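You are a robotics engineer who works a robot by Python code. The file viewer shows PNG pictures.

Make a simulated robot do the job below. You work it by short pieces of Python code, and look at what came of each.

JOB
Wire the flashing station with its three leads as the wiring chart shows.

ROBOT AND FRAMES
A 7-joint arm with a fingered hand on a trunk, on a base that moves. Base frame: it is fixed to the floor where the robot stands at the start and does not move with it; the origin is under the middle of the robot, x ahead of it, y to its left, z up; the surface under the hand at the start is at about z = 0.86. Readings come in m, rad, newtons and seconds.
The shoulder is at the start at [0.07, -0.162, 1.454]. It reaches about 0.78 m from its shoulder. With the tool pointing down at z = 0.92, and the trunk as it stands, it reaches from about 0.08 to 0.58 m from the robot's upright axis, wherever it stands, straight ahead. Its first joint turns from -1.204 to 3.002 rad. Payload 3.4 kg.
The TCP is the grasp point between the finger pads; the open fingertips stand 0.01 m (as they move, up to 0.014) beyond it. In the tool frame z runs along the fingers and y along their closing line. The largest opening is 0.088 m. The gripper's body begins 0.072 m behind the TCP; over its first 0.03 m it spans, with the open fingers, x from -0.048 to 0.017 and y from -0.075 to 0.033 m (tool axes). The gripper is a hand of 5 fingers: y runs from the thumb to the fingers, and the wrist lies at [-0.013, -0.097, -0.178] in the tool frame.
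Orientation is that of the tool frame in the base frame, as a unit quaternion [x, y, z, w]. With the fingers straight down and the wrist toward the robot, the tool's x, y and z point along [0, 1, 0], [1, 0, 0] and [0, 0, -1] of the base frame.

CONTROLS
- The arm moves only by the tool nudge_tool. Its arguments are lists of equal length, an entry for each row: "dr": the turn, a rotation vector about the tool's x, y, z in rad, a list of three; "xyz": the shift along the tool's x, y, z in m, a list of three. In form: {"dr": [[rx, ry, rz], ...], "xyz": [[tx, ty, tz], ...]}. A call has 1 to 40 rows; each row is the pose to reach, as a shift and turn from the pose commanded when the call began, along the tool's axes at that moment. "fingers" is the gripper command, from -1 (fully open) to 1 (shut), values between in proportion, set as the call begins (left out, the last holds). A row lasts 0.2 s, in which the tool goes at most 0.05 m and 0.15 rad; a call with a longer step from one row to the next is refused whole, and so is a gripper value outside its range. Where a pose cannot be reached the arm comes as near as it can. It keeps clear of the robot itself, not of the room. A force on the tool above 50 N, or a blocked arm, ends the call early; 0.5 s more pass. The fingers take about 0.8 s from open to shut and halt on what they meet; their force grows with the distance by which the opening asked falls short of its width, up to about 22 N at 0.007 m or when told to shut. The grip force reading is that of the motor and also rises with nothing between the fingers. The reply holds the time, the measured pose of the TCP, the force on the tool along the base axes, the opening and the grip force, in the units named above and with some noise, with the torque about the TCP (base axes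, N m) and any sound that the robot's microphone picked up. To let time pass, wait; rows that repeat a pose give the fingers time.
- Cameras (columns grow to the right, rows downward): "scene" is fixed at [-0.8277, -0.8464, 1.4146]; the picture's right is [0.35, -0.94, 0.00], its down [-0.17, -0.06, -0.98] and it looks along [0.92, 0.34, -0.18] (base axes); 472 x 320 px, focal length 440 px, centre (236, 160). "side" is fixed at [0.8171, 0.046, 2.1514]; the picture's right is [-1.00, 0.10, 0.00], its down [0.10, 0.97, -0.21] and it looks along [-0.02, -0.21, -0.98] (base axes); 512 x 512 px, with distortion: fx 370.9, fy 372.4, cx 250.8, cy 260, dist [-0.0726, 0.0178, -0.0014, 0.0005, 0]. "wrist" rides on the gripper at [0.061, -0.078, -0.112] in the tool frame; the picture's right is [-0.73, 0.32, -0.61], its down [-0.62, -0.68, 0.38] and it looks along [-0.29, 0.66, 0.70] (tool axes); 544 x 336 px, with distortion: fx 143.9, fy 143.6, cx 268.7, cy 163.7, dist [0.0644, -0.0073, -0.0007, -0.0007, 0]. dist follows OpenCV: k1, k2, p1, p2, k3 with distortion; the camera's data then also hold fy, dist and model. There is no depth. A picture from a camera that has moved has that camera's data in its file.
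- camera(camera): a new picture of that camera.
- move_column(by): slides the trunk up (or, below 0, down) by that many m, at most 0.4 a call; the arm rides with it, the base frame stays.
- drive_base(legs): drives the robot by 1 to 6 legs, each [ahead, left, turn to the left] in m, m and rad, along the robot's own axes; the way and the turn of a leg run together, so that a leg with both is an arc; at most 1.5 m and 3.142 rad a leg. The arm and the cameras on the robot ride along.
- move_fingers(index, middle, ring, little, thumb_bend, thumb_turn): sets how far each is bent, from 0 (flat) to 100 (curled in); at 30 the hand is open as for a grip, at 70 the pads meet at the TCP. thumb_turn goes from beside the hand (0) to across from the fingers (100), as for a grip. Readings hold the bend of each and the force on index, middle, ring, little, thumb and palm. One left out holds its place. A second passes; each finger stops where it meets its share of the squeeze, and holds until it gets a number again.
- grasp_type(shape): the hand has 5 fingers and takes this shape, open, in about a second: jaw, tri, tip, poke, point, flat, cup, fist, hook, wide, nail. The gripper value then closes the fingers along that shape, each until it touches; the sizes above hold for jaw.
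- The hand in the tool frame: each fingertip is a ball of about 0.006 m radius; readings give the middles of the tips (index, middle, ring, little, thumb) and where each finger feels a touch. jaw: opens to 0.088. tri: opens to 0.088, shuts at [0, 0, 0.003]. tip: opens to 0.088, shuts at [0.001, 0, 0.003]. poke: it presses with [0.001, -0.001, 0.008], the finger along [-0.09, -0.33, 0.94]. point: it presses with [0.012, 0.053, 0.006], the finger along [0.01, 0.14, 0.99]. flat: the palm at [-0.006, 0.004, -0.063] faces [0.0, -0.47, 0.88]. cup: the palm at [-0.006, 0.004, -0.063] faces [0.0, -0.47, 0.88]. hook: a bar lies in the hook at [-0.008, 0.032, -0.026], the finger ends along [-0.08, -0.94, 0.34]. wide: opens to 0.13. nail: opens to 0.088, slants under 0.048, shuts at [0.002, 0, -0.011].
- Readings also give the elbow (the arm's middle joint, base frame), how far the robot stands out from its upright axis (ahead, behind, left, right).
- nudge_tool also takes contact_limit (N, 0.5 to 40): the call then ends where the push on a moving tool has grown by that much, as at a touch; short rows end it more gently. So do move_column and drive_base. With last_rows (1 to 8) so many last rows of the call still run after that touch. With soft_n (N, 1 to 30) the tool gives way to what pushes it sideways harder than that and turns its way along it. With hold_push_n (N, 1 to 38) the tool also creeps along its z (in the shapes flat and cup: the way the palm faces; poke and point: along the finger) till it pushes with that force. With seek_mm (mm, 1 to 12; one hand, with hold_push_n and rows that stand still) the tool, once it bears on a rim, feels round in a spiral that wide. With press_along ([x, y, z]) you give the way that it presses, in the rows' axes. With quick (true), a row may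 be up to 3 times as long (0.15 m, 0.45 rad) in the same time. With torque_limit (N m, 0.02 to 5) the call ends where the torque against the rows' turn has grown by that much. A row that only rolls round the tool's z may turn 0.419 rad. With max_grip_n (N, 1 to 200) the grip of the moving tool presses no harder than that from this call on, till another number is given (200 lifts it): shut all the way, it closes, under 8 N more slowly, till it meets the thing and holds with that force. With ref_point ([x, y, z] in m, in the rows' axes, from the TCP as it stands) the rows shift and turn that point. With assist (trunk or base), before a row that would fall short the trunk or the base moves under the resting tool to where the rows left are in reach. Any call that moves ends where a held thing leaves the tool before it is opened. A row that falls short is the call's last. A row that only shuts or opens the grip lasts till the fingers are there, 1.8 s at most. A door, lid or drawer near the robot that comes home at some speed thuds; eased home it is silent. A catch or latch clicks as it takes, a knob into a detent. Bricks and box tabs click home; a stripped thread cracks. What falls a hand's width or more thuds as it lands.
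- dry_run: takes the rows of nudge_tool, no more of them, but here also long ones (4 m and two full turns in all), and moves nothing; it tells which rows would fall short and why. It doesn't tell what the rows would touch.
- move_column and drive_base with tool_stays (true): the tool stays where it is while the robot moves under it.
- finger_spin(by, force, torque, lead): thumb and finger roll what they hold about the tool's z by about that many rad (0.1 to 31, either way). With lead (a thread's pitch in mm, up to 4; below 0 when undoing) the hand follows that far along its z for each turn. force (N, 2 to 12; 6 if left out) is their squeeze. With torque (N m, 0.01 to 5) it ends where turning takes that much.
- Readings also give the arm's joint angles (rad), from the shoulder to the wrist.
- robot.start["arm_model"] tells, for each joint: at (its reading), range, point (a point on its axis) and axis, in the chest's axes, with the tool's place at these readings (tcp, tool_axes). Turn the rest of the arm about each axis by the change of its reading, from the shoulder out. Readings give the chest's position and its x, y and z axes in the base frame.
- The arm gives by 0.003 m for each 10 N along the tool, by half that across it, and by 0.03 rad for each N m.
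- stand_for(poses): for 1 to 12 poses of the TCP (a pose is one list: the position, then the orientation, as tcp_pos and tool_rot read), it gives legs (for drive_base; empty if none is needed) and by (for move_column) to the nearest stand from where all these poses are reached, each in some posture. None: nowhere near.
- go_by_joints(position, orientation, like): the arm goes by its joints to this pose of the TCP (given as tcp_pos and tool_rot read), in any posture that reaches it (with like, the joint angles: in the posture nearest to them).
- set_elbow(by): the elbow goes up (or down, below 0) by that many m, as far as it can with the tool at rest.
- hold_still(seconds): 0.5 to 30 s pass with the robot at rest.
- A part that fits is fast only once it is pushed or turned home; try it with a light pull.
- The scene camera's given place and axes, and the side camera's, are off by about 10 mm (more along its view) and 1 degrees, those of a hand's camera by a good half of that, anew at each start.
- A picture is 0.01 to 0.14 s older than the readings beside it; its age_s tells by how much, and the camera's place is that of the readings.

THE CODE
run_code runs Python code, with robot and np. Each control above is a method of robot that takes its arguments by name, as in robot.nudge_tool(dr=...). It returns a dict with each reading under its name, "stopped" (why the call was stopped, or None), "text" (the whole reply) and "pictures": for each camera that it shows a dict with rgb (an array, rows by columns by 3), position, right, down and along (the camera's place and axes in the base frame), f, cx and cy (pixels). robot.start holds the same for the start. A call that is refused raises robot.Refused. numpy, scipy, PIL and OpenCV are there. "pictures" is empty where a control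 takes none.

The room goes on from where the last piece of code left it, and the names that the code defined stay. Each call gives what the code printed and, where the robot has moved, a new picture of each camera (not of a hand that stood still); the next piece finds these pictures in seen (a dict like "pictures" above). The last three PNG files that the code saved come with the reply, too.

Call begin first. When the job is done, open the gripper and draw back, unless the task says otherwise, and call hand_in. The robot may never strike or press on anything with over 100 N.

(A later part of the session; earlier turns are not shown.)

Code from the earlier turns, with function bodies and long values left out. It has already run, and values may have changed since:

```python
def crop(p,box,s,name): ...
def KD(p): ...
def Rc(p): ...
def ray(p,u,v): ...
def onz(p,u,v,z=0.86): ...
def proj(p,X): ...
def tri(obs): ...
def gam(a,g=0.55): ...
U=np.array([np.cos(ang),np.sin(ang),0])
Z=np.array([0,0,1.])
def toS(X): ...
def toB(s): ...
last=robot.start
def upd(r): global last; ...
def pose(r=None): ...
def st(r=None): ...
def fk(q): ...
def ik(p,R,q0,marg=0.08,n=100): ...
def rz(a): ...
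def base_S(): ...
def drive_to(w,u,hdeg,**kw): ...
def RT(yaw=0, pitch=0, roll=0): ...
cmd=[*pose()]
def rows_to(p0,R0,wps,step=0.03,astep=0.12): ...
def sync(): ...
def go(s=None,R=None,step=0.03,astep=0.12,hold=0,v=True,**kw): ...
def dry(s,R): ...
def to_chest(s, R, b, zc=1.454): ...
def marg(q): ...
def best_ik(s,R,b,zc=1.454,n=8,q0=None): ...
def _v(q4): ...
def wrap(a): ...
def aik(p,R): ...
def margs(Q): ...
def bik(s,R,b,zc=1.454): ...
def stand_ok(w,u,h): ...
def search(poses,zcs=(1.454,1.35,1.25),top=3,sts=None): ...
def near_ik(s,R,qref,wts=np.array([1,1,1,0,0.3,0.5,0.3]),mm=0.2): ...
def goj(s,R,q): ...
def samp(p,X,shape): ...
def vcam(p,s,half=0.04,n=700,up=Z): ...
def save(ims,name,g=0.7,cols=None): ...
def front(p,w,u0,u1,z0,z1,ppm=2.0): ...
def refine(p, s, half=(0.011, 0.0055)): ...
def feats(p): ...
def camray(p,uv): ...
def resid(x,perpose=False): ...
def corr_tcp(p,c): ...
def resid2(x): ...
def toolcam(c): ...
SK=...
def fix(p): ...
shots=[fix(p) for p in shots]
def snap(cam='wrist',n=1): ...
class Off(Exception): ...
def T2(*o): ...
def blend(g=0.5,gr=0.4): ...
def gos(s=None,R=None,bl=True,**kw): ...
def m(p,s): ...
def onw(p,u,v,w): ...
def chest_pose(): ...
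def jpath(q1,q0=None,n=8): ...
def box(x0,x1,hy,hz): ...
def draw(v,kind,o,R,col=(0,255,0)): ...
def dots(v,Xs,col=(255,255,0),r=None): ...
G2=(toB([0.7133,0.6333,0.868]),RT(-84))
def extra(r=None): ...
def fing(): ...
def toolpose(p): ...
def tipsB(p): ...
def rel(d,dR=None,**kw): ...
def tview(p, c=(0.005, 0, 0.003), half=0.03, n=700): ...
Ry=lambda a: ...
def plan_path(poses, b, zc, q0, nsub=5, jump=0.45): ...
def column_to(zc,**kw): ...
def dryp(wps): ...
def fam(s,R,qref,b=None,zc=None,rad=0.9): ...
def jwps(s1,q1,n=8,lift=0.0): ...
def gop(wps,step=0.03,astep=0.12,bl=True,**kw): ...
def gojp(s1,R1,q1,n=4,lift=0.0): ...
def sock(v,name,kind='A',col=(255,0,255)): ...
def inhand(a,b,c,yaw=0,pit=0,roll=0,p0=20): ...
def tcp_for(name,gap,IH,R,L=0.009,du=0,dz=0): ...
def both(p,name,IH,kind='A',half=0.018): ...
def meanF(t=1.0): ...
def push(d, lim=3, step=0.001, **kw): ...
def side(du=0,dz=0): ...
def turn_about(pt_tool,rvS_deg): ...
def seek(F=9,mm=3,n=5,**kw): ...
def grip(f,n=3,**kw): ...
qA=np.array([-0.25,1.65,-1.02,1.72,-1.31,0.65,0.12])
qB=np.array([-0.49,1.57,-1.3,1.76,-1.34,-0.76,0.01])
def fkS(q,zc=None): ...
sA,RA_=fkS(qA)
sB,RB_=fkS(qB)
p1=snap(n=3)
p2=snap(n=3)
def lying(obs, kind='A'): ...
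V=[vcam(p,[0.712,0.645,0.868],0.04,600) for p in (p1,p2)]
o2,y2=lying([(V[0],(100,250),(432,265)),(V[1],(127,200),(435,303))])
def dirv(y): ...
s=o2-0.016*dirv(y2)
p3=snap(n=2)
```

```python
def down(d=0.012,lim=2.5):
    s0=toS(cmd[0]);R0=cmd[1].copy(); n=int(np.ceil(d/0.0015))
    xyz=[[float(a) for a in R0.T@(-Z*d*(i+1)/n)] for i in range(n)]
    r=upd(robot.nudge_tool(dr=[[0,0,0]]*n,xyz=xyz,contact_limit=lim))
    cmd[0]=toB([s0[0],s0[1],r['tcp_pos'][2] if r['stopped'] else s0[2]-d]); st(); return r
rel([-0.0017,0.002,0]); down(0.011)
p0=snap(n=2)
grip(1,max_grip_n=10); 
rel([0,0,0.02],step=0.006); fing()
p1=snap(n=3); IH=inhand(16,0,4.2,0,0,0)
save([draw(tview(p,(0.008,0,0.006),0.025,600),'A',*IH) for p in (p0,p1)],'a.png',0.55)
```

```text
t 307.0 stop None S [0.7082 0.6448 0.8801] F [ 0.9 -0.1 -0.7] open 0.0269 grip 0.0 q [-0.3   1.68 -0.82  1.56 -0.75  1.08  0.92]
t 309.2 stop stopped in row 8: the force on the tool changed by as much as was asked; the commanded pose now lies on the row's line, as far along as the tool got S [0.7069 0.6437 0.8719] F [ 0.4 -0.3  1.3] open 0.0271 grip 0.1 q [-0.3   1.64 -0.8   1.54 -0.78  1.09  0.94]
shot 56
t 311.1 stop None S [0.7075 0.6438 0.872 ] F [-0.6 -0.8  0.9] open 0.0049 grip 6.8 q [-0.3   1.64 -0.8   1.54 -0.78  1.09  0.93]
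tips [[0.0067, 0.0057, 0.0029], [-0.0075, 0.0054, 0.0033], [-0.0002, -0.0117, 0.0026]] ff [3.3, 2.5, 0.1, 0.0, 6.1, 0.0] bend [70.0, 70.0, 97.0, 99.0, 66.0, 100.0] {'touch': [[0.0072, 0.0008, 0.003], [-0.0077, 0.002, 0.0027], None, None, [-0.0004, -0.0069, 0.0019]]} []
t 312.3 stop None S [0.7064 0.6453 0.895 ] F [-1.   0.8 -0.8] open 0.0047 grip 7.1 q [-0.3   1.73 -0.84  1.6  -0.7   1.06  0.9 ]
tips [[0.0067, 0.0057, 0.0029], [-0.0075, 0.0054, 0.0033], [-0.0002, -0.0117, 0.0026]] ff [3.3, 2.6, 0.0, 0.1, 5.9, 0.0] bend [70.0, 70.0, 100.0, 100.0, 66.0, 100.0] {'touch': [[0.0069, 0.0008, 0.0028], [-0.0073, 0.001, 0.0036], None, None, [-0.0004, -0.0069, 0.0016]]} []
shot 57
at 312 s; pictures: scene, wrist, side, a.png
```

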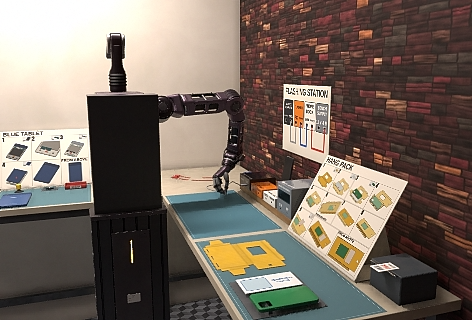

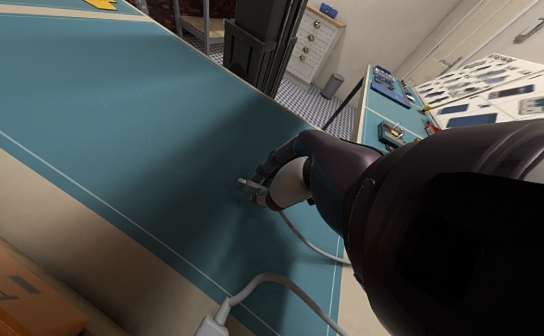

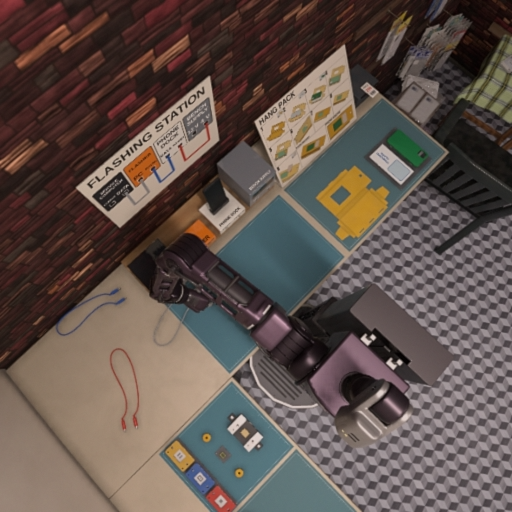

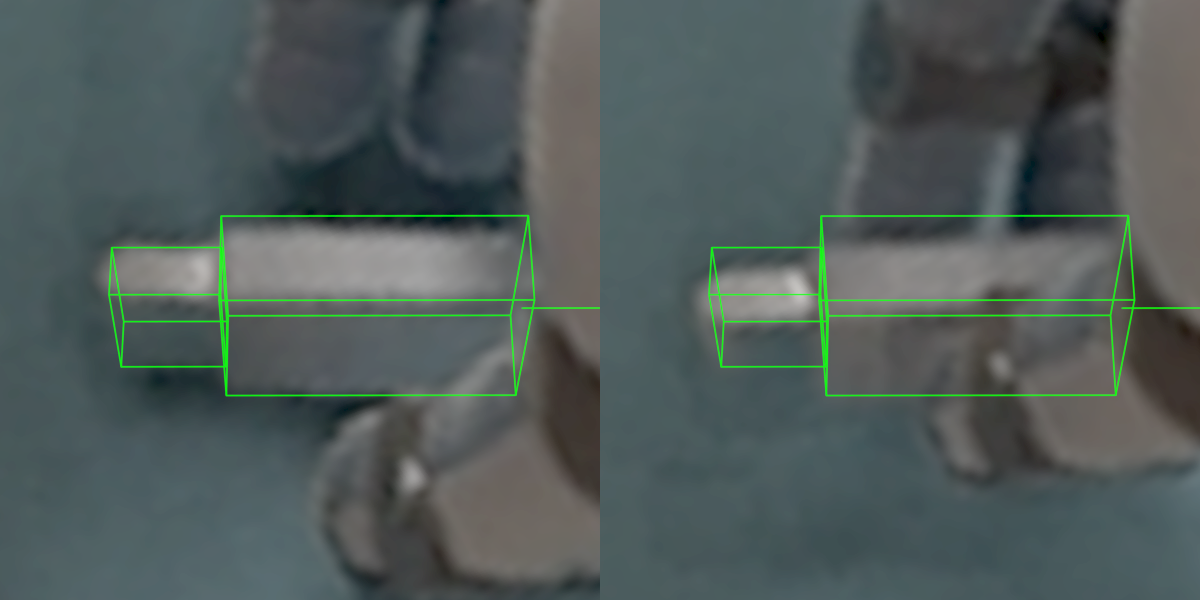

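```python
gos([0.71,0.64,0.95],RT(-75,15),fingers=1,max_grip_n=11)
gos([0.72,0.64,0.95],RT(-20,0),astep=0.08)
column_to(1.39,tool_stays=True)
goj(sA,RA_,qA); goj(sB,RB_,qB); fing()
RI=RT(-0.7,20,87)
new=[]
for s in ([0.75,0.65,0.945],[0.73,0.62,0.935],[0.76,0.61,0.93],[0.76,0.575,0.93]):
    gos(s,RI,hold=1); snap(n=2); new.append(len(shots)-1)
save([front(shots[i],0.828,0.62,0.40,0.885,0.935,5) for i in new],'b.png',0.55,cols=1); fing()
p1=shots[-1]
save([tview(p1,(0.012,0,0.008),0.018,600),draw(tview(p1,(0.012,0,0.008),0.018,600),'A',*inhand(17,-1.5,3.5,0,0,3))],'a.png',0.55)
```

```text
t 313.2 stop None S [0.7095 0.639  0.9532] F [ 0.2 -0.1  0. ] open 0.0047 grip 7.6 q [-0.21  1.97 -1.01  1.78 -0.57  1.    0.67]
t 316.2 stop None S [0.7212 0.6407 0.9498] F [-0.7  0.9  0.3] open 0.0043 grip 7.7 q [-0.23  2.   -0.92  1.95 -1.08  1.    0.18]
t 318.4 stop None S [0.7219 0.6418 0.9478] F [ 0.4  0.2 -0.7] open 0.0042 grip 7.6 q [-0.29  1.54 -0.76  1.65 -1.41  1.13  0.3 ]
chest z 1.3897
t 319.7 stop None S [0.7273 0.6421 0.9478] F [ 0.2 -0.3 -0.3] open 0.0051 grip 7.3 q [-0.36  1.66 -0.93  1.74 -1.31  0.63  0.13]
t 321.9 stop None S [0.7417 0.6498 0.9548] F [ 0.4 -0.1 -0.6] open 0.0044 grip 7.8 q [-0.56  1.58 -1.24  1.78 -1.33 -0.77  0.  ]
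tips [[0.0067, 0.0044, 0.0033], [-0.0076, 0.0058, 0.0027], [-0.0017, -0.0117, 0.0019]] ff [3.8, 2.6, 0.0, 0.0, 6.4, 0.0] bend [71.0, 70.0, 100.0, 100.0, 65.0, 100.0] {'touch': [[0.0061, 0.0001, 0.0025], [-0.007, 0.0016, 0.0028], None, None, [-0.0001, -0.0064, 0.0013]]} []
t 323.8 stop None S [0.7494 0.6505 0.946 ] F [ 0.7 -0.3 -0.1] open 0.0048 grip 7.7 q [-0.56  1.31 -1.22  1.63 -1.19 -1.18 -0.26]
shot 58
t 324.8 stop None S [0.7323 0.619  0.9352] F [-0.  -0.5 -0.3] open 0.0048 grip 7.9 q [-0.55  1.23 -1.31  1.58 -1.21 -1.26 -0.26]
shot 59
t 325.7 stop None S [0.7625 0.611  0.9306] F [-0.4 -0.2  0.3] open 0.0048 grip 8.0 q [-0.55  1.23 -1.31  1.45 -1.26 -1.22 -0.12]
shot 60
t 326.7 stop None S [0.7609 0.5732 0.9302] F [ 0.9  0.2 -0.2] open 0.0045 grip 7.7 q [-0.67  1.18 -1.25  1.39 -1.32 -1.28 -0.08]
shot 61
tips [[0.0067, 0.0044, 0.0033], [-0.0076, 0.0058, 0.0027], [-0.0001, -0.0126, 0.0023]] ff [3.8, 2.2, 0.0, 0.1, 6.0, 0.0] bend [71.0, 70.0, 100.0, 100.0, 65.0, 100.0] {'touch': [[0.0069, 0.0007, 0.0024], [-0.0081, 0.0019, 0.0031], None, None, [-0.0002, -0.0066, 0.0023]]} []
at 327 s; pictures: scene, wrist, side, b.png, a.png
```

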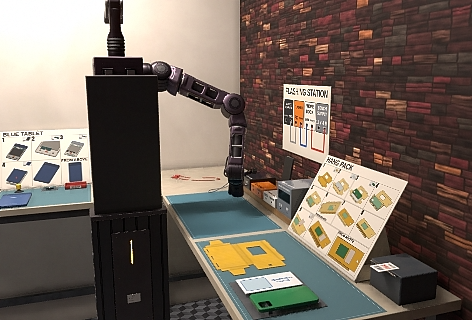

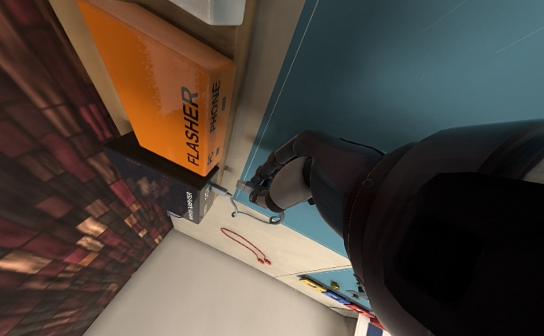

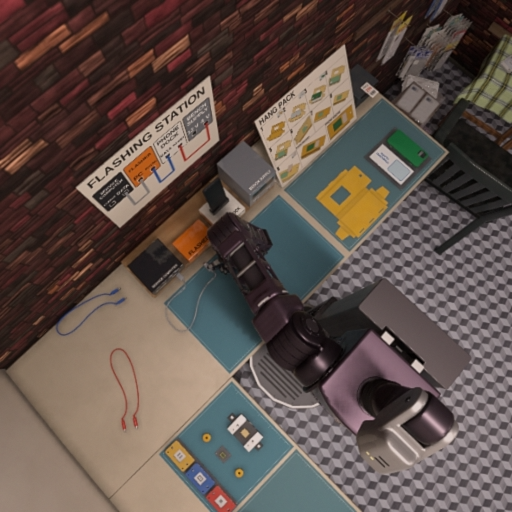

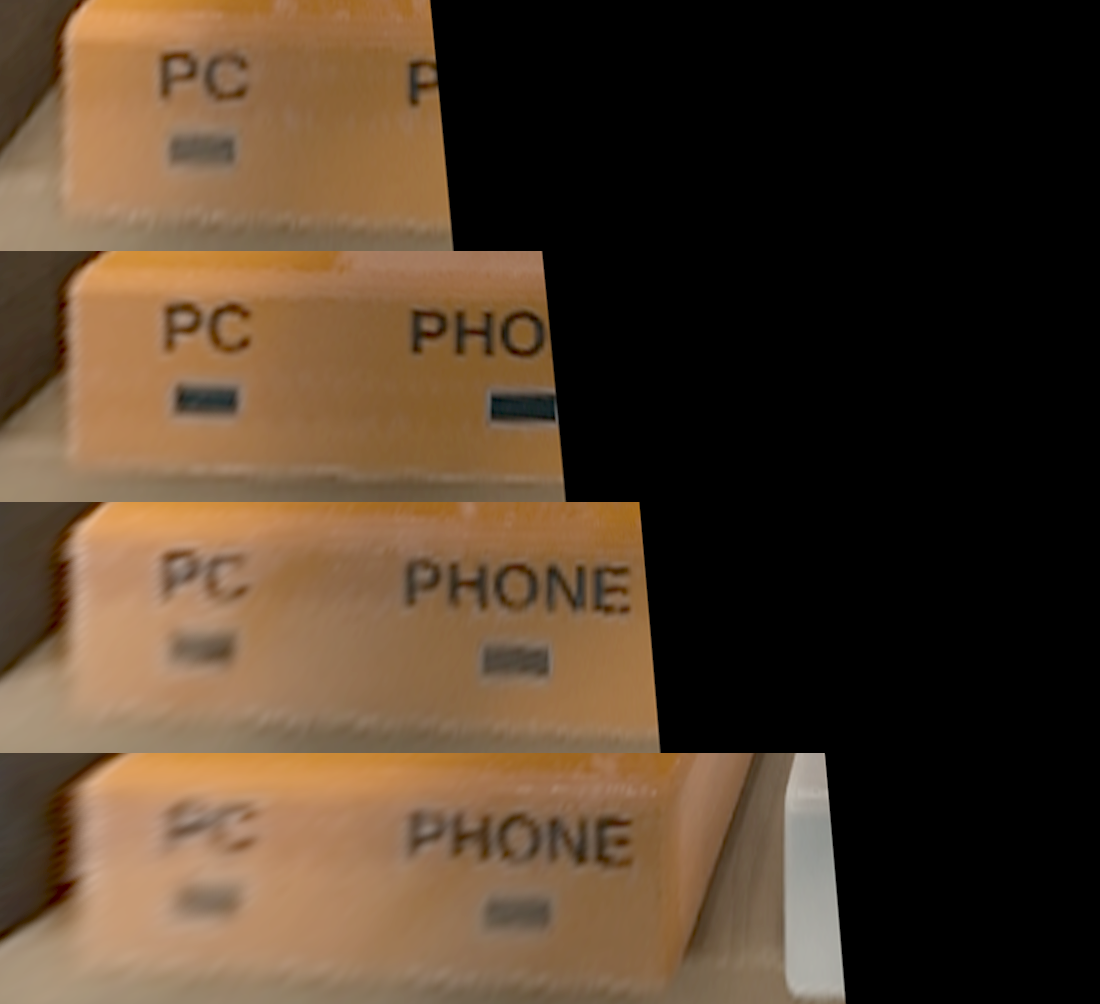

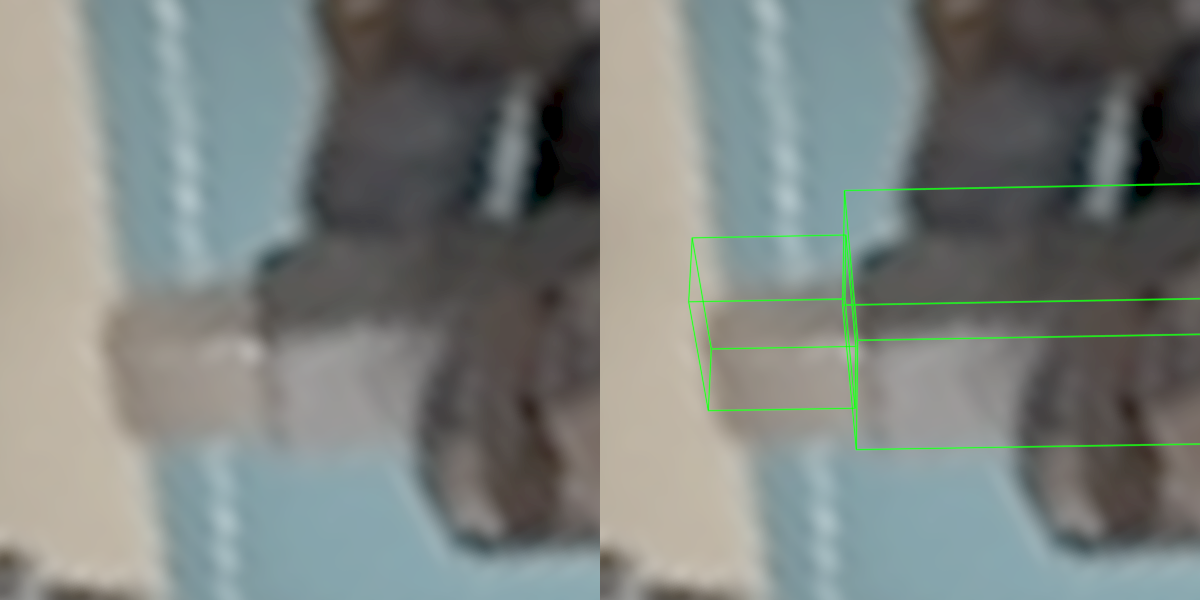

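```python
SK['PC']=[0.828,0.579,0.9056]; SK['PH']=[0.8272,0.5158,0.9053]
grip(1,max_grip_n=14)
def touches(n=4):
    T=[];C=[]
    for k in range(n):
        upd(robot.hold_still(seconds=0.5)); t=last.get('touch')
        if t and all(t[i] is not None for i in (0,1,4)): T.append([t[i] for i in (0,1,4)])
        C.append(np.array(last['fingertips'])[[0,1,4]])
    T=np.mean(T,0);C=np.mean(C,0); sl=(T[0,1]-T[1,1])/(T[0,0]-T[1,0])
    y0=((T[0,1]+T[1,1])/2-sl*(T[0,0]+T[1,0])/2+T[2,1]-sl*T[2,0])/2
    print('touch',(T*1000).round(1).tolist(),'centres',(C*1000).round(1).tolist(),'y0',round(y0*1000,1),'slope',round(np.degrees(sl),1),last['finger forces']); return y0*1000,np.degrees(sl)
y0,sl=touches()
p1=snap(n=3); IH=inhand(16,y0+16*np.radians(sl),3.5,sl,0,3)
save([tview(p1,(0.012,0,0.008),0.018,600),draw(tview(p1,(0.012,0,0.008),0.018,600),'A',*IH)],'a.png',0.55)
```

```text
t 327.5 stop None S [0.7609 0.5732 0.9301] F [-0.4  0.9 -0.3] open 0.0023 grip 9.8 q [-0.67  1.18 -1.25  1.39 -1.32 -1.28 -0.08]
tips [[0.0052, 0.0044, 0.0033], [-0.0071, 0.0069, 0.0033], [-0.0007, -0.0108, 0.0024]] ff [4.9, 3.6, 0.0, 0.1, 8.4, 0.0] bend [71.0, 70.0, 100.0, 100.0, 66.0, 100.0] {'touch': [[0.0061, 0.0, 0.0029], [-0.0073, 0.0025, 0.0031], None, None, [0.0007, -0.0068, 0.0031]]} []
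touch [[6.1, 0.1, 3.2], [-7.3, 2.2, 3.1], [-0.2, -6.9, 2.3]] centres [[5.2, 4.4, 3.3], [-6.7, 5.6, 3.4], [0.2, -10.6, 2.7]] y0 -2.9 slope -8.7 [5.3, 4.0, 0.0, 0.1, 9.3, 0.0]
shot 62
at 330 s; pictures: scene, wrist, side, a.png
```

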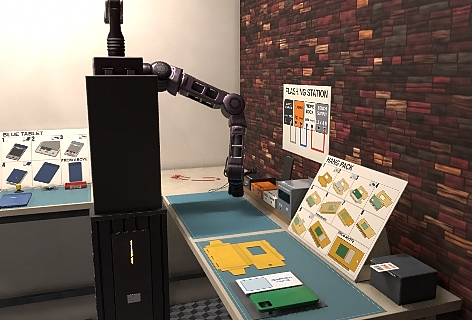

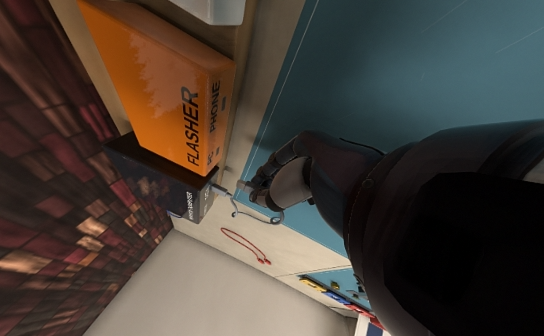

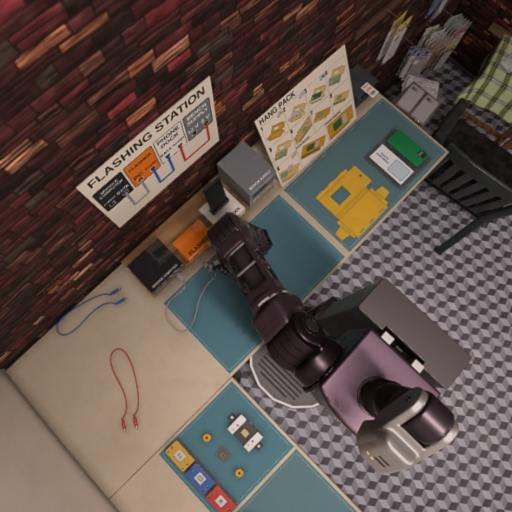

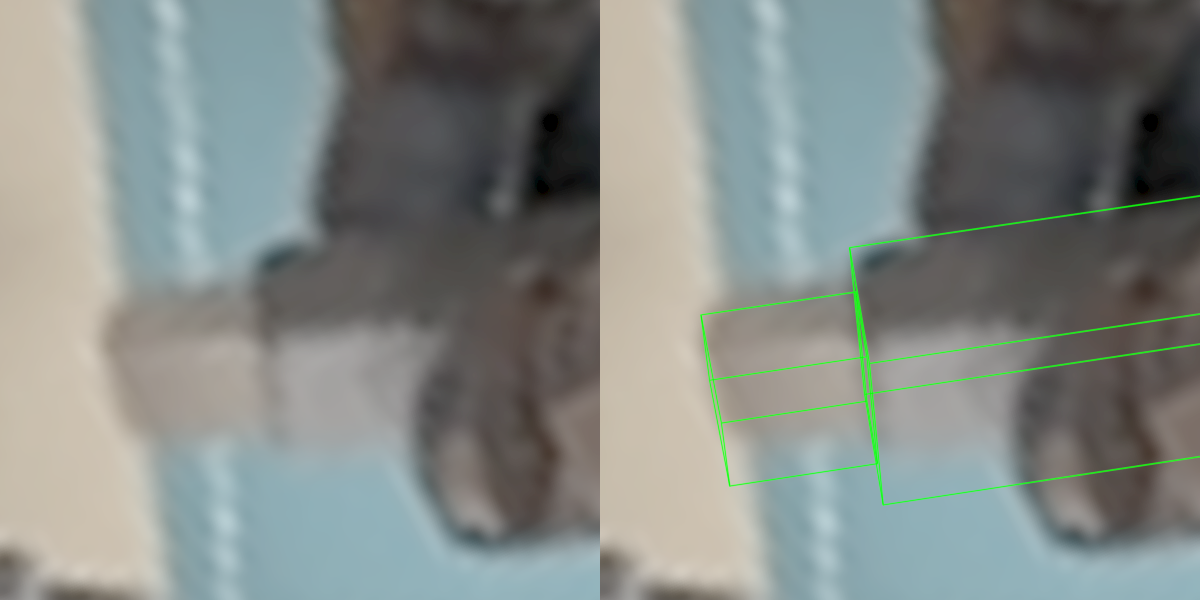

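```python
def Rplug(): return RT(-0.7,0,90)
def lineup(name,IH,gap=0.006,L=0.009,kind='A'):
    R=Rplug()@IH[1].T; s=tcp_for(name,gap,IH,R,L); print(s)
    gos(s+[-0.004,0,0.015],R,step=0.015); gos(s,R,contact_limit=3,hold=1)
    p=snap(n=3); o,Rm=toolpose(p); print('tip by camera',toS(o+Rm@(IH[0]+IH[1]@[L,0,0])),SK[name]); return p
IH=inhand(16,-4,3.2,-5,0,3)
p1=lineup('PC',IH); fing()
save(both(p1,'PC',IH),'a.png',0.55)
```

```text
[0.7967 0.5761 0.9032]
t 330.6 stop None S [0.7906 0.5752 0.9172] F [-1.3 -0.6 -1.6] open 0.0034 grip 10.4 q [-0.63  1.17 -1.27  1.22 -1.42 -1.2   0.16]
t 331.7 stop None S [0.7957 0.5757 0.9035] F [-0.3 -0.5  0.4] open 0.0032 grip 10.1 q [-0.6   1.12 -1.27  1.12 -1.45 -1.17  0.2 ]
shot 63
tip by camera [0.8214 0.5774 0.9061] [0.828, 0.579, 0.9056]
tips [[0.0052, 0.0044, 0.0033], [-0.0066, 0.0052, 0.0035], [0.0005, -0.0106, 0.0028]] ff [5.3, 4.0, 0.0, 0.1, 9.3, 0.0] bend [70.0, 70.0, 100.0, 100.0, 65.0, 100.0] {'touch': [[0.0059, 0.001, 0.0036], [-0.0072, 0.0012, 0.0032], None, None, [0.0, -0.0067, 0.002]]} []
at 332 s; pictures: scene, wrist, side, a.png
```

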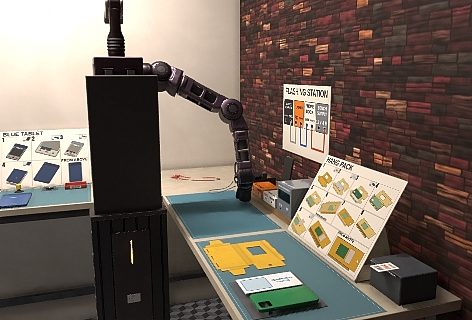

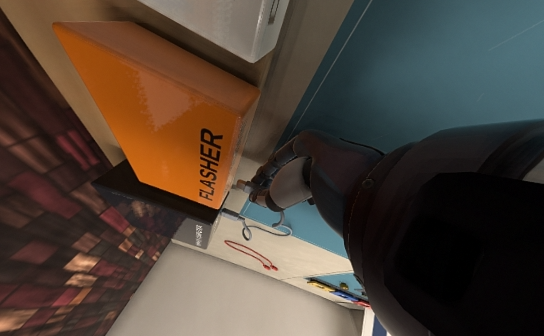

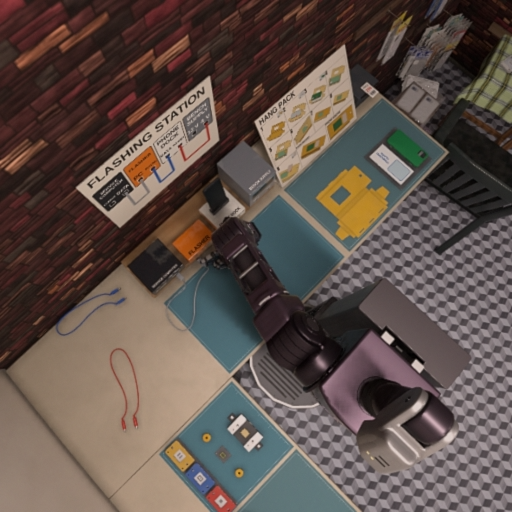

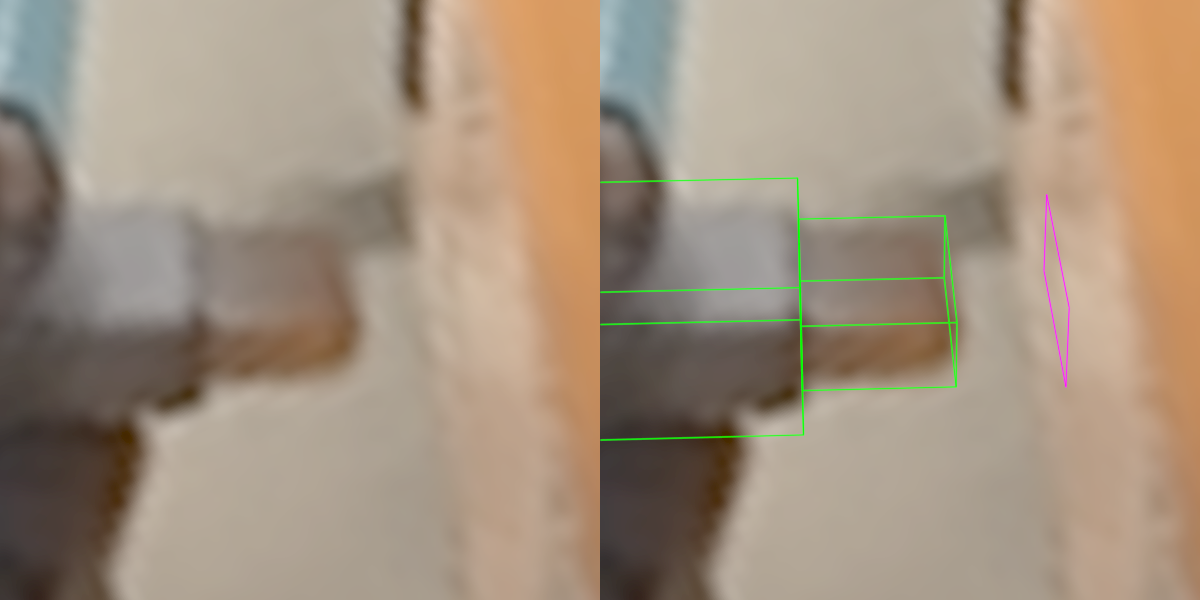

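```python
push(0.012,3); print(meanF())
p0=snap(n=2)
seek(9,3); print(meanF()); fing()
p1=snap(n=3); save([both(p0,'PC',IH,half=0.025)[0],both(p1,'PC',IH,half=0.025)[0]],'a.png',0.55)
```

```text
push -> [0.8033 0.5762 0.9026] F [-2.7  0.   0.7] stopped in row 10: the []
(array([-3.21,  0.2 , -0.7 ]), array([0.014, 0.001, 0.02 ]))
shot 64
t 352.3 stop stopped in row 5: it sank and bears again, or is held from two sides; the commanded pose is now the measured one S [0.8078 0.5732 0.9028] F [-3.3  0.9  1.5] open 0.0028 grip 14.6 q [-0.6   1.1  -1.27  1.03 -1.5  -1.16  0.27]
['chest position: [0.5742, 0.1239, 1.3965]', 'chest axes: [[0.7667, 0.6421, 0.001], [-0.6421, 0.7667, 0.0016], [0.0002, -0.0019, 1.0]]', 'stopped in row 5: it sank and bears again, or is held from two sides; the commanded pose is now the measured one']
(array([-3.45,  1.17,  1.1 ]), array([-0.04 , -0.032,  0.02 ]))
tips [[0.0075, 0.004, 0.0026], [-0.0066, 0.0052, 0.0035], [-0.0012, -0.0107, 0.0025]] ff [6.0, 6.3, 0.0, 0.0, 13.2, 0.0] bend [71.0, 70.0, 100.0, 100.0, 66.0, 100.0] {'touch': [[0.0059, 0.0006, 0.0018], [-0.0072, 0.0011, 0.0032], None, None, [0.0003, -0.0075, 0.0028]]} []
shot 65
at 353 s; pictures: scene, wrist, side, a.png
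```

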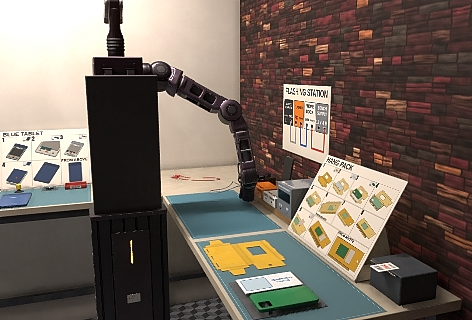

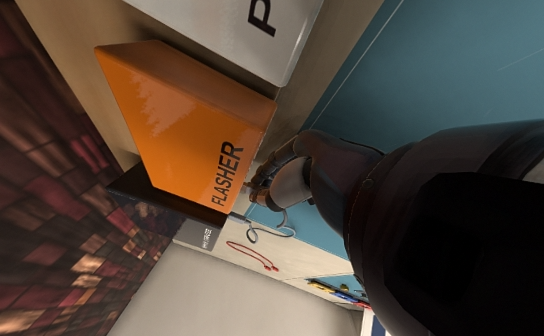

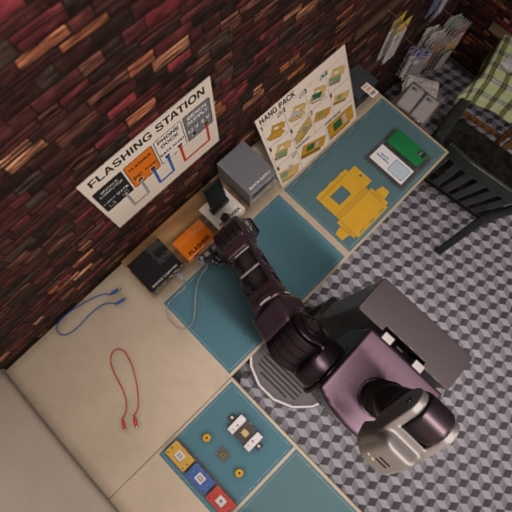

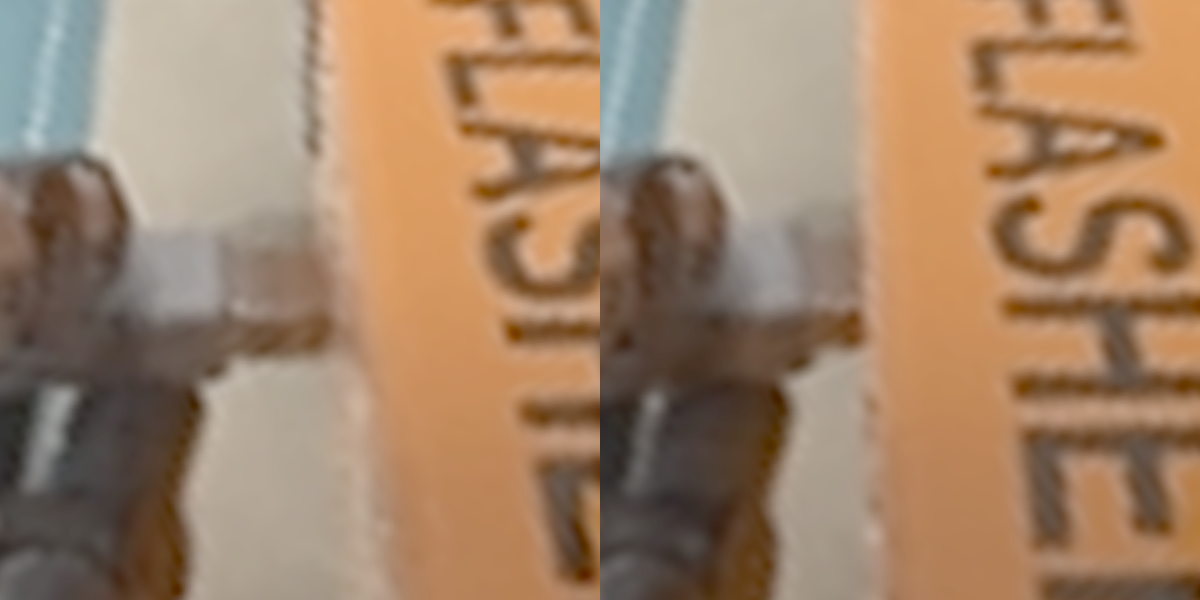

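```python
ims=[]
def home(name,IH,kind='A',Fmax=16,n=5,d=0.003):
    ims=[]
    for k in range(n):
        push(d,12); F,T=meanF(); print('   ',F,T,last['finger forces']); ims.append(both(snap(n=2),name,IH,kind,half=0.025)[0]['rgb'][150:450,50:450])
        if F[0]<-Fmax: break
    save(ims,'a.png',0.55,cols=3); fing()
home('PC',IH)
```

```text
push -> [0.8102 0.5723 0.9034] F [-8.2  0.2  1.1]  []
    [-7.68  0.92  0.6 ] [-0.004 -0.036  0.06 ] [7.0, 5.9, 0.0, 0.1, 13.9, 0.0]
shot 66
push -> [0.8112 0.5716 0.9025] F [-9.8 -0.6  1.5]  []
    [-9.47 -0.45  1.7 ] [ 0.008 -0.084  0.08 ] [6.1, 6.1, 0.0, 0.0, 14.4, 0.1]
shot 67
push -> [0.8134 0.5706 0.9024] F [-15.9   0.4  -0.7]  []
    [-14.56   0.78   0.2 ] [0.042 0.004 0.05 ] [10.3, 5.9, 0.1, 0.1, 15.3, 0.0]
shot 68
push -> [0.8136 0.5701 0.903 ] F [-16.1  -2.6   1.4]  []
    [-15.48  -1.58   0.4 ] [-0.001 -0.064  0.03 ] [9.5, 5.6, 0.0, 0.0, 15.8, 0.1]
shot 69
push -> [0.8161 0.571  0.9024] F [-20.6  -2.3   0.6]  []
    [-20.11  -1.37   2.1 ] [0.019 0.023 0.04 ] [19.8, 5.9, 0.0, 0.1, 15.3, 0.1]
shot 70
tips [[0.0053, 0.003, 0.0035], [-0.0068, 0.0051, 0.0036], [-0.004, -0.0107, 0.0013]] ff [19.8, 5.9, 0.0, 0.1, 15.3, 0.1] bend [71.0, 70.0, 100.0, 100.0, 66.0, 100.0] {'touch': [[0.0071, 0.0008, 0.0062], [-0.0081, 0.0007, 0.0036], None, None, [-0.0028, -0.0071, 0.0023]]} []
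at 363 s; pictures: scene, wrist, side, a.png
```

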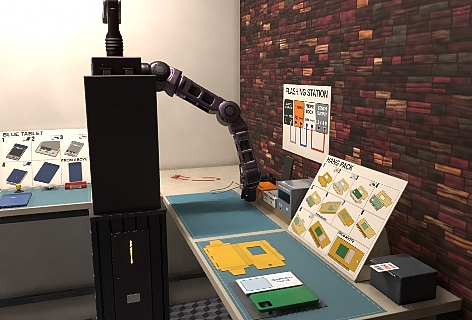

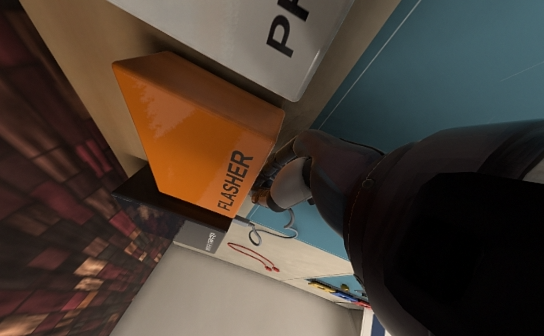

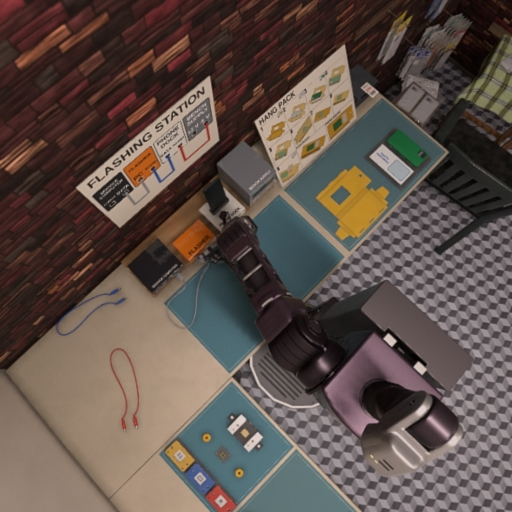

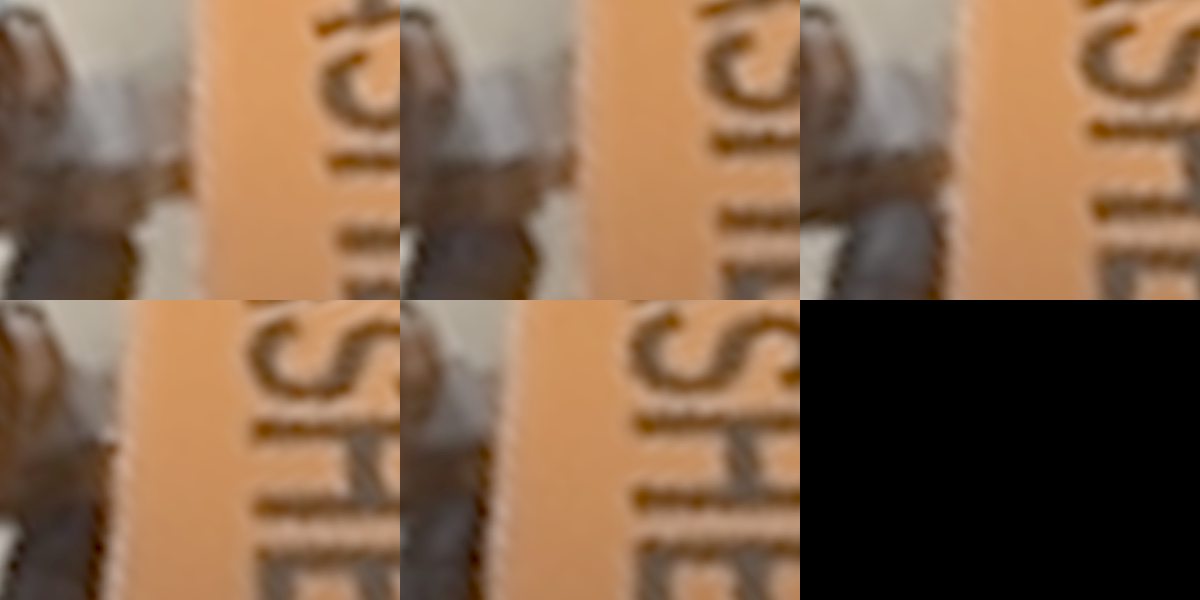

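```python
def unload():
    for k in range(8):
        F,T=meanF(0.6)
        if F[0]>-2.0: break
        push(float(max(-0.005,0.00045*F[0])),30)
    print('unloaded',F)
unload(); grip(0.8); sync()
push(-0.008,3); print(meanF()); fing()
p1=snap(n=3); save(both(p1,'PC',IH,half=0.025),'a.png',0.55)
```

```text
push -> [0.8156 0.5711 0.9025] F [-10.1  -2.    1. ]  []
push -> [0.8142 0.5704 0.9025] F [-2.4 -3.1  1.5]  []
push -> [0.8139 0.5705 0.9029] F [-0.5 -2.3 -0.5]  []
unloaded [-0.15 -2.22 -0.6 ]
t 370.1 stop None S [0.8129 0.5726 0.904 ] F [-0.2 -0.2  1.3] open 0.0094 grip 0.0 q [-0.6   1.09 -1.27  1.01 -1.5  -1.16  0.3 ]
tips [[0.0067, 0.0097, 0.0029], [-0.0072, 0.0115, 0.0034], [-0.002, -0.0132, 0.0026]] ff [0.0, 0.1, 0.0, 0.1, 0.7, 0.0] bend [67.0, 66.0, 100.0, 100.0, 65.0, 100.0] {'touch': [None, None, None, None, [-0.0005, -0.0068, 0.0026]]} []
push -> [0.8074 0.5725 0.9022] F [1.2 0.  1.4]  []
(array([ 0.96, -0.41,  1.7 ]), array([0.014, 0.001, 0.03 ]))
tips [[0.0067, 0.0097, 0.0029], [-0.0072, 0.0115, 0.0034], [-0.0018, -0.012, 0.0015]] ff [0.0, 0.0, 0.0, 0.0, 1.8, 0.0] bend [67.0, 66.0, 99.0, 100.0, 65.0, 100.0] {'touch': [None, None, None, None, [-0.0009, -0.0069, 0.0029]]} []
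shot 71
at 373 s; pictures: scene, wrist, side, a.png
```

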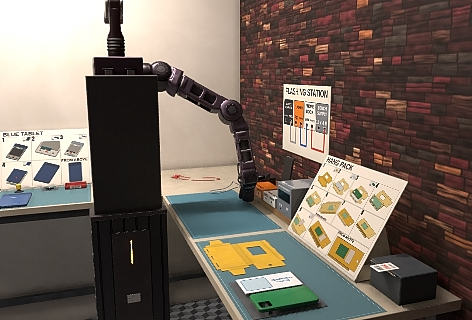

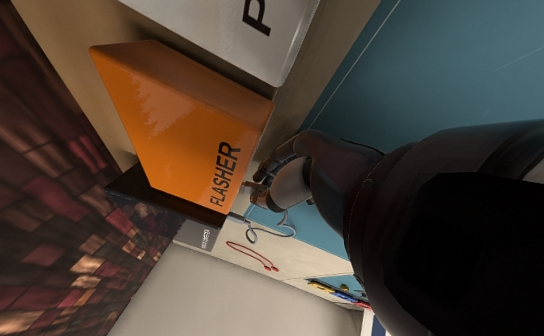

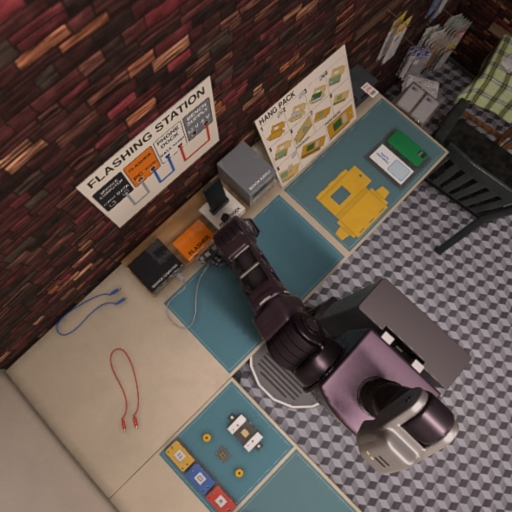

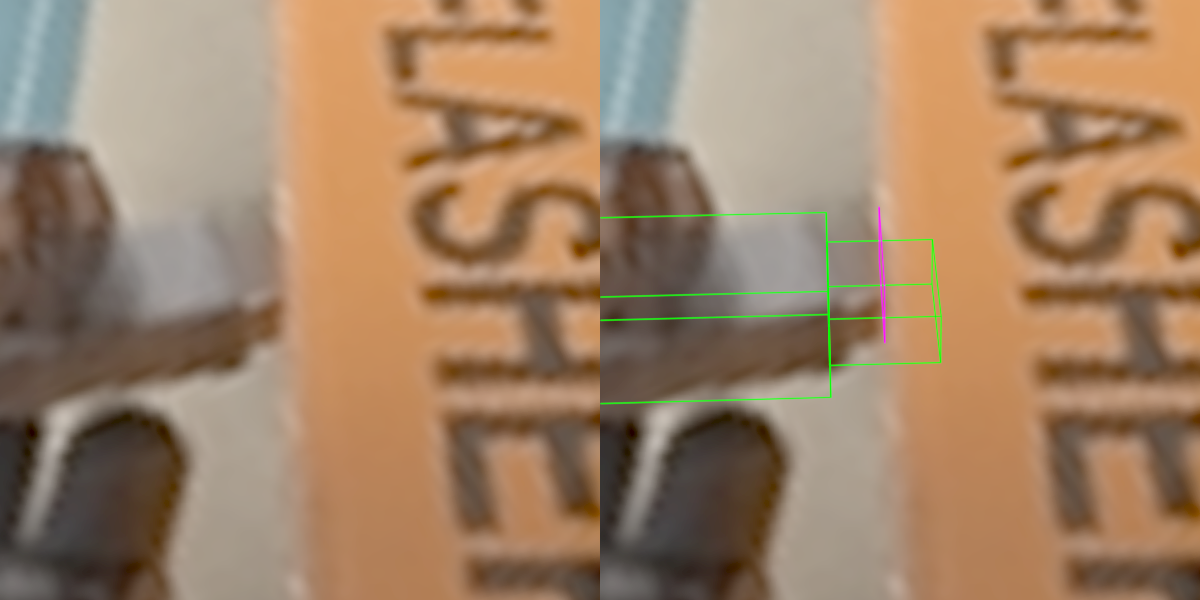

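```python
side(0,0.003); grip(1,max_grip_n=3); print(meanF()); p0=snap(n=2)
side(0.002,0); side(0.002,0); print(meanF()); fing(); st()
p1=snap(n=3); IH=inhand(15.5,-0.5,3,0,0,3)
save(both(p0,'PC',IH,half=0.025)+both(p1,'PC',IH,half=0.025),'a.png',0.55,cols=2)
```

```text
t 374.8 stop None S [0.807  0.5733 0.9046] F [-0.9 -0.9  0. ] open 0.0056 grip 3.1 q [-0.61  1.11 -1.26  1.06 -1.49 -1.17  0.26]
tips [[0.0072, 0.0059, 0.0029], [-0.0085, 0.0068, 0.0045], [-0.0001, -0.0111, 0.0028]] ff [1.2, 2.0, 0.1, 0.1, 2.3, 0.0] bend [70.0, 69.0, 98.0, 99.0, 65.0, 100.0] {'touch': [[0.0071, 0.0027, 0.0026], [-0.0083, 0.0028, 0.0026], None, None, [-0.0002, -0.0059, 0.0032]]} []
(array([ 0.96, -0.41,  0.3 ]), array([-0.001,  0.014,  0.03 ]))
shot 72
(array([ 0.05, -0.56,  0.2 ]), array([-0.013, -0.015, -0.02 ]))
tips [[0.0072, 0.0059, 0.0029], [-0.0075, 0.0062, 0.0024], [-0.0001, -0.0111, 0.0028]] ff [1.4, 1.8, 0.0, 0.0, 2.3, 0.1] bend [70.0, 70.0, 99.0, 100.0, 65.0, 100.0] {'touch': [[0.0076, 0.0031, 0.0029], [-0.0085, 0.0015, 0.0026], None, None, [-0.0002, -0.0052, 0.0016]]} []
t 378.4 stop None S [0.8066 0.578  0.907 ] F [ 0.1 -0.6  0.2] open 0.0068 grip 3.2 q [-0.61  1.12 -1.26  1.08 -1.48 -1.16  0.24]
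shot 73
at 378 s; pictures: scene, wrist, side, a.png
```

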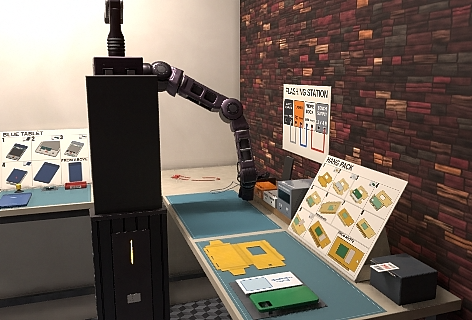

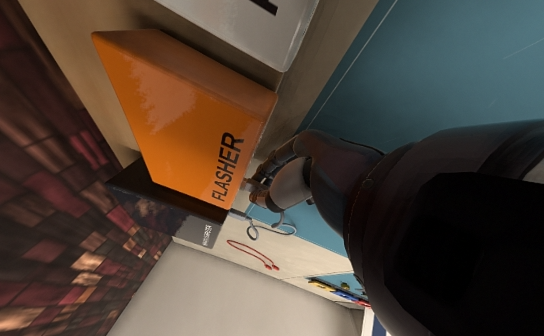

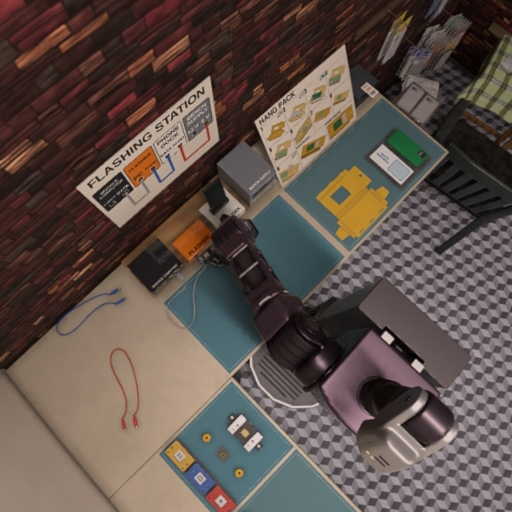

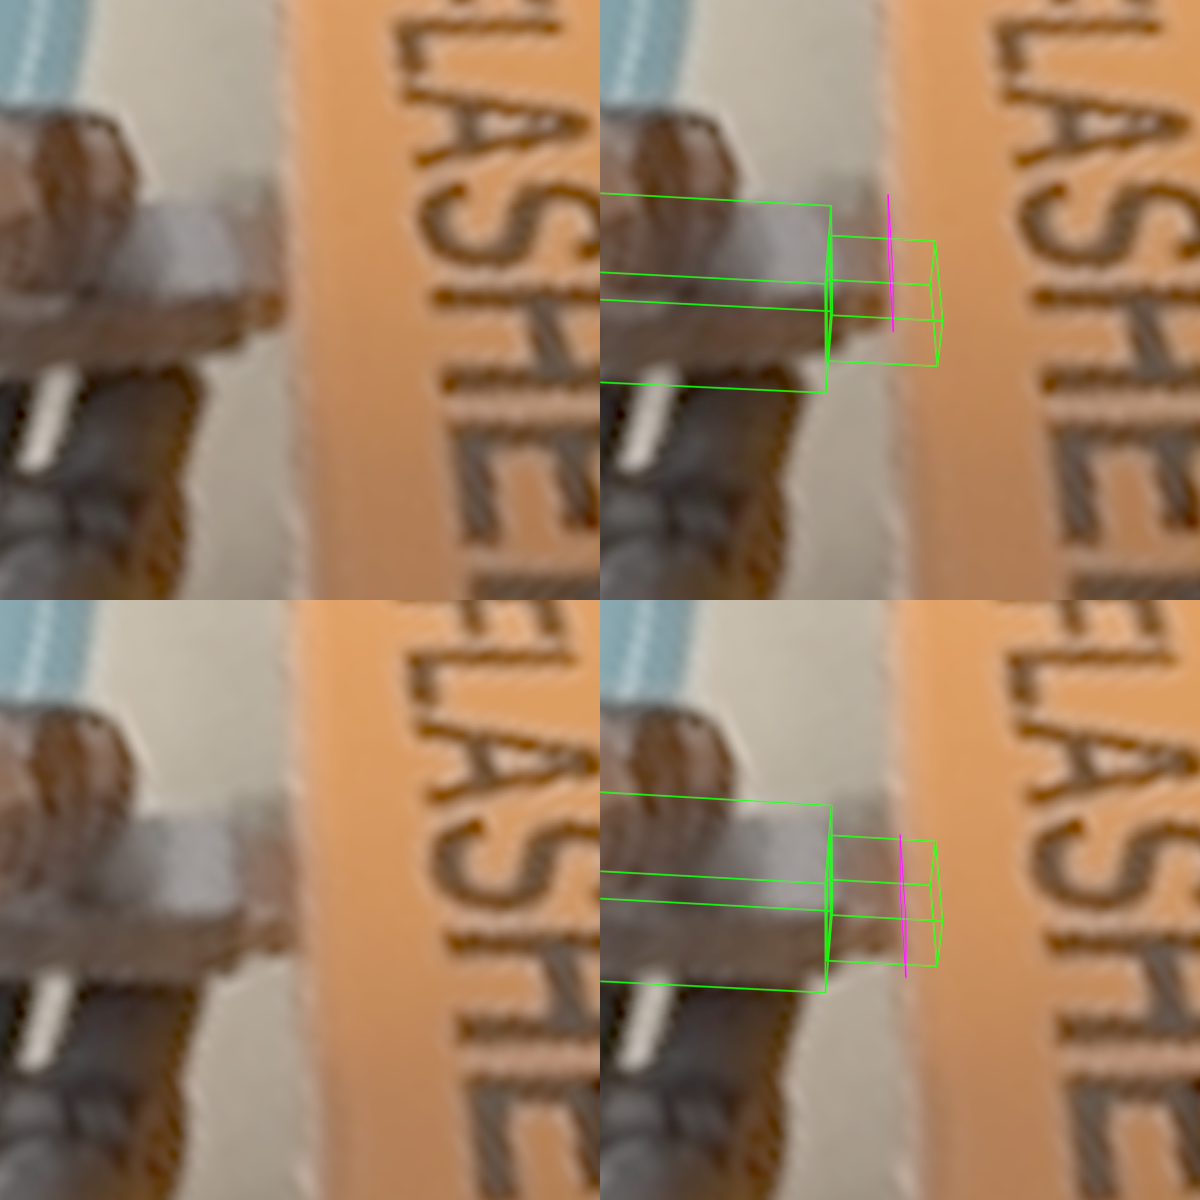

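```python
grip(1,max_grip_n=17); home('PC',IH,Fmax=14,n=5)
```

```text
t 379.2 stop None S [0.8059 0.5775 0.9065] F [ 1.  -0.3 -0.6] open 0.003 grip 16.7 q [-0.61  1.12 -1.26  1.08 -1.48 -1.16  0.24]
tips [[0.0068, 0.005, 0.0024], [-0.0056, 0.0062, 0.0034], [0.0004, -0.0095, 0.0019]] ff [7.1, 9.5, 0.0, 0.1, 15.3, 0.0] bend [70.0, 70.0, 100.0, 100.0, 66.0, 100.0] {'touch': [[0.0074, 0.002, 0.0035], [-0.0052, 0.0021, 0.0032], None, None, [0.0002, -0.0056, 0.0012]]} []
push -> [0.8066 0.5768 0.9052] F [-4.1 -0.5  0.6]  []
    [-3.92 -0.65  0.3 ] [-0.049 -0.012  0.03 ] [6.7, 11.0, 0.1, 0.0, 16.7, 0.0]
shot 74
push -> [0.8078 0.5773 0.9061] F [-7.4  0.2 -0.7]  []
    [-8.45  0.78 -0.3 ] [ 0.017 -0.027  0.   ] [7.9, 9.8, 0.1, 0.1, 16.2, 0.0]
shot 75
push -> [0.8095 0.5782 0.9062] F [-9.5 -0.7 -0.8]  []
    [-9.46 -0.59 -0.7 ] [ 0.015 -0.013  0.05 ] [7.3, 9.9, 0.0, 0.1, 16.5, 0.0]
shot 76
push -> [0.8128 0.577  0.9047] F [-12.3   0.7   0.2]  []
    [-12.89  -0.34  -0.6 ] [ 0.015 -0.013  0.02 ] [7.2, 10.4, 0.1, 0.0, 16.6, 0.0]
shot 77
push -> [0.8134 0.5776 0.9064] F [-17.8   0.8   0. ]  []
    [-16.49   0.96  -0.6 ] [-0.01  -0.044  0.   ] [7.1, 10.7, 0.1, 0.1, 17.2, 0.0]
shot 78
tips [[0.007, 0.0052, 0.0041], [-0.0071, 0.0059, 0.0028], [-0.0009, -0.0086, 0.0031]] ff [7.1, 10.7, 0.1, 0.1, 17.2, 0.0] bend [70.0, 70.0, 100.0, 100.0, 66.0, 100.0] {'touch': [[0.0069, 0.0016, 0.0027], [-0.007, 0.0016, 0.0027], None, None, [-0.0009, -0.006, 0.0021]]} []
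at 389 s; pictures: scene, wrist, side, a.png
```

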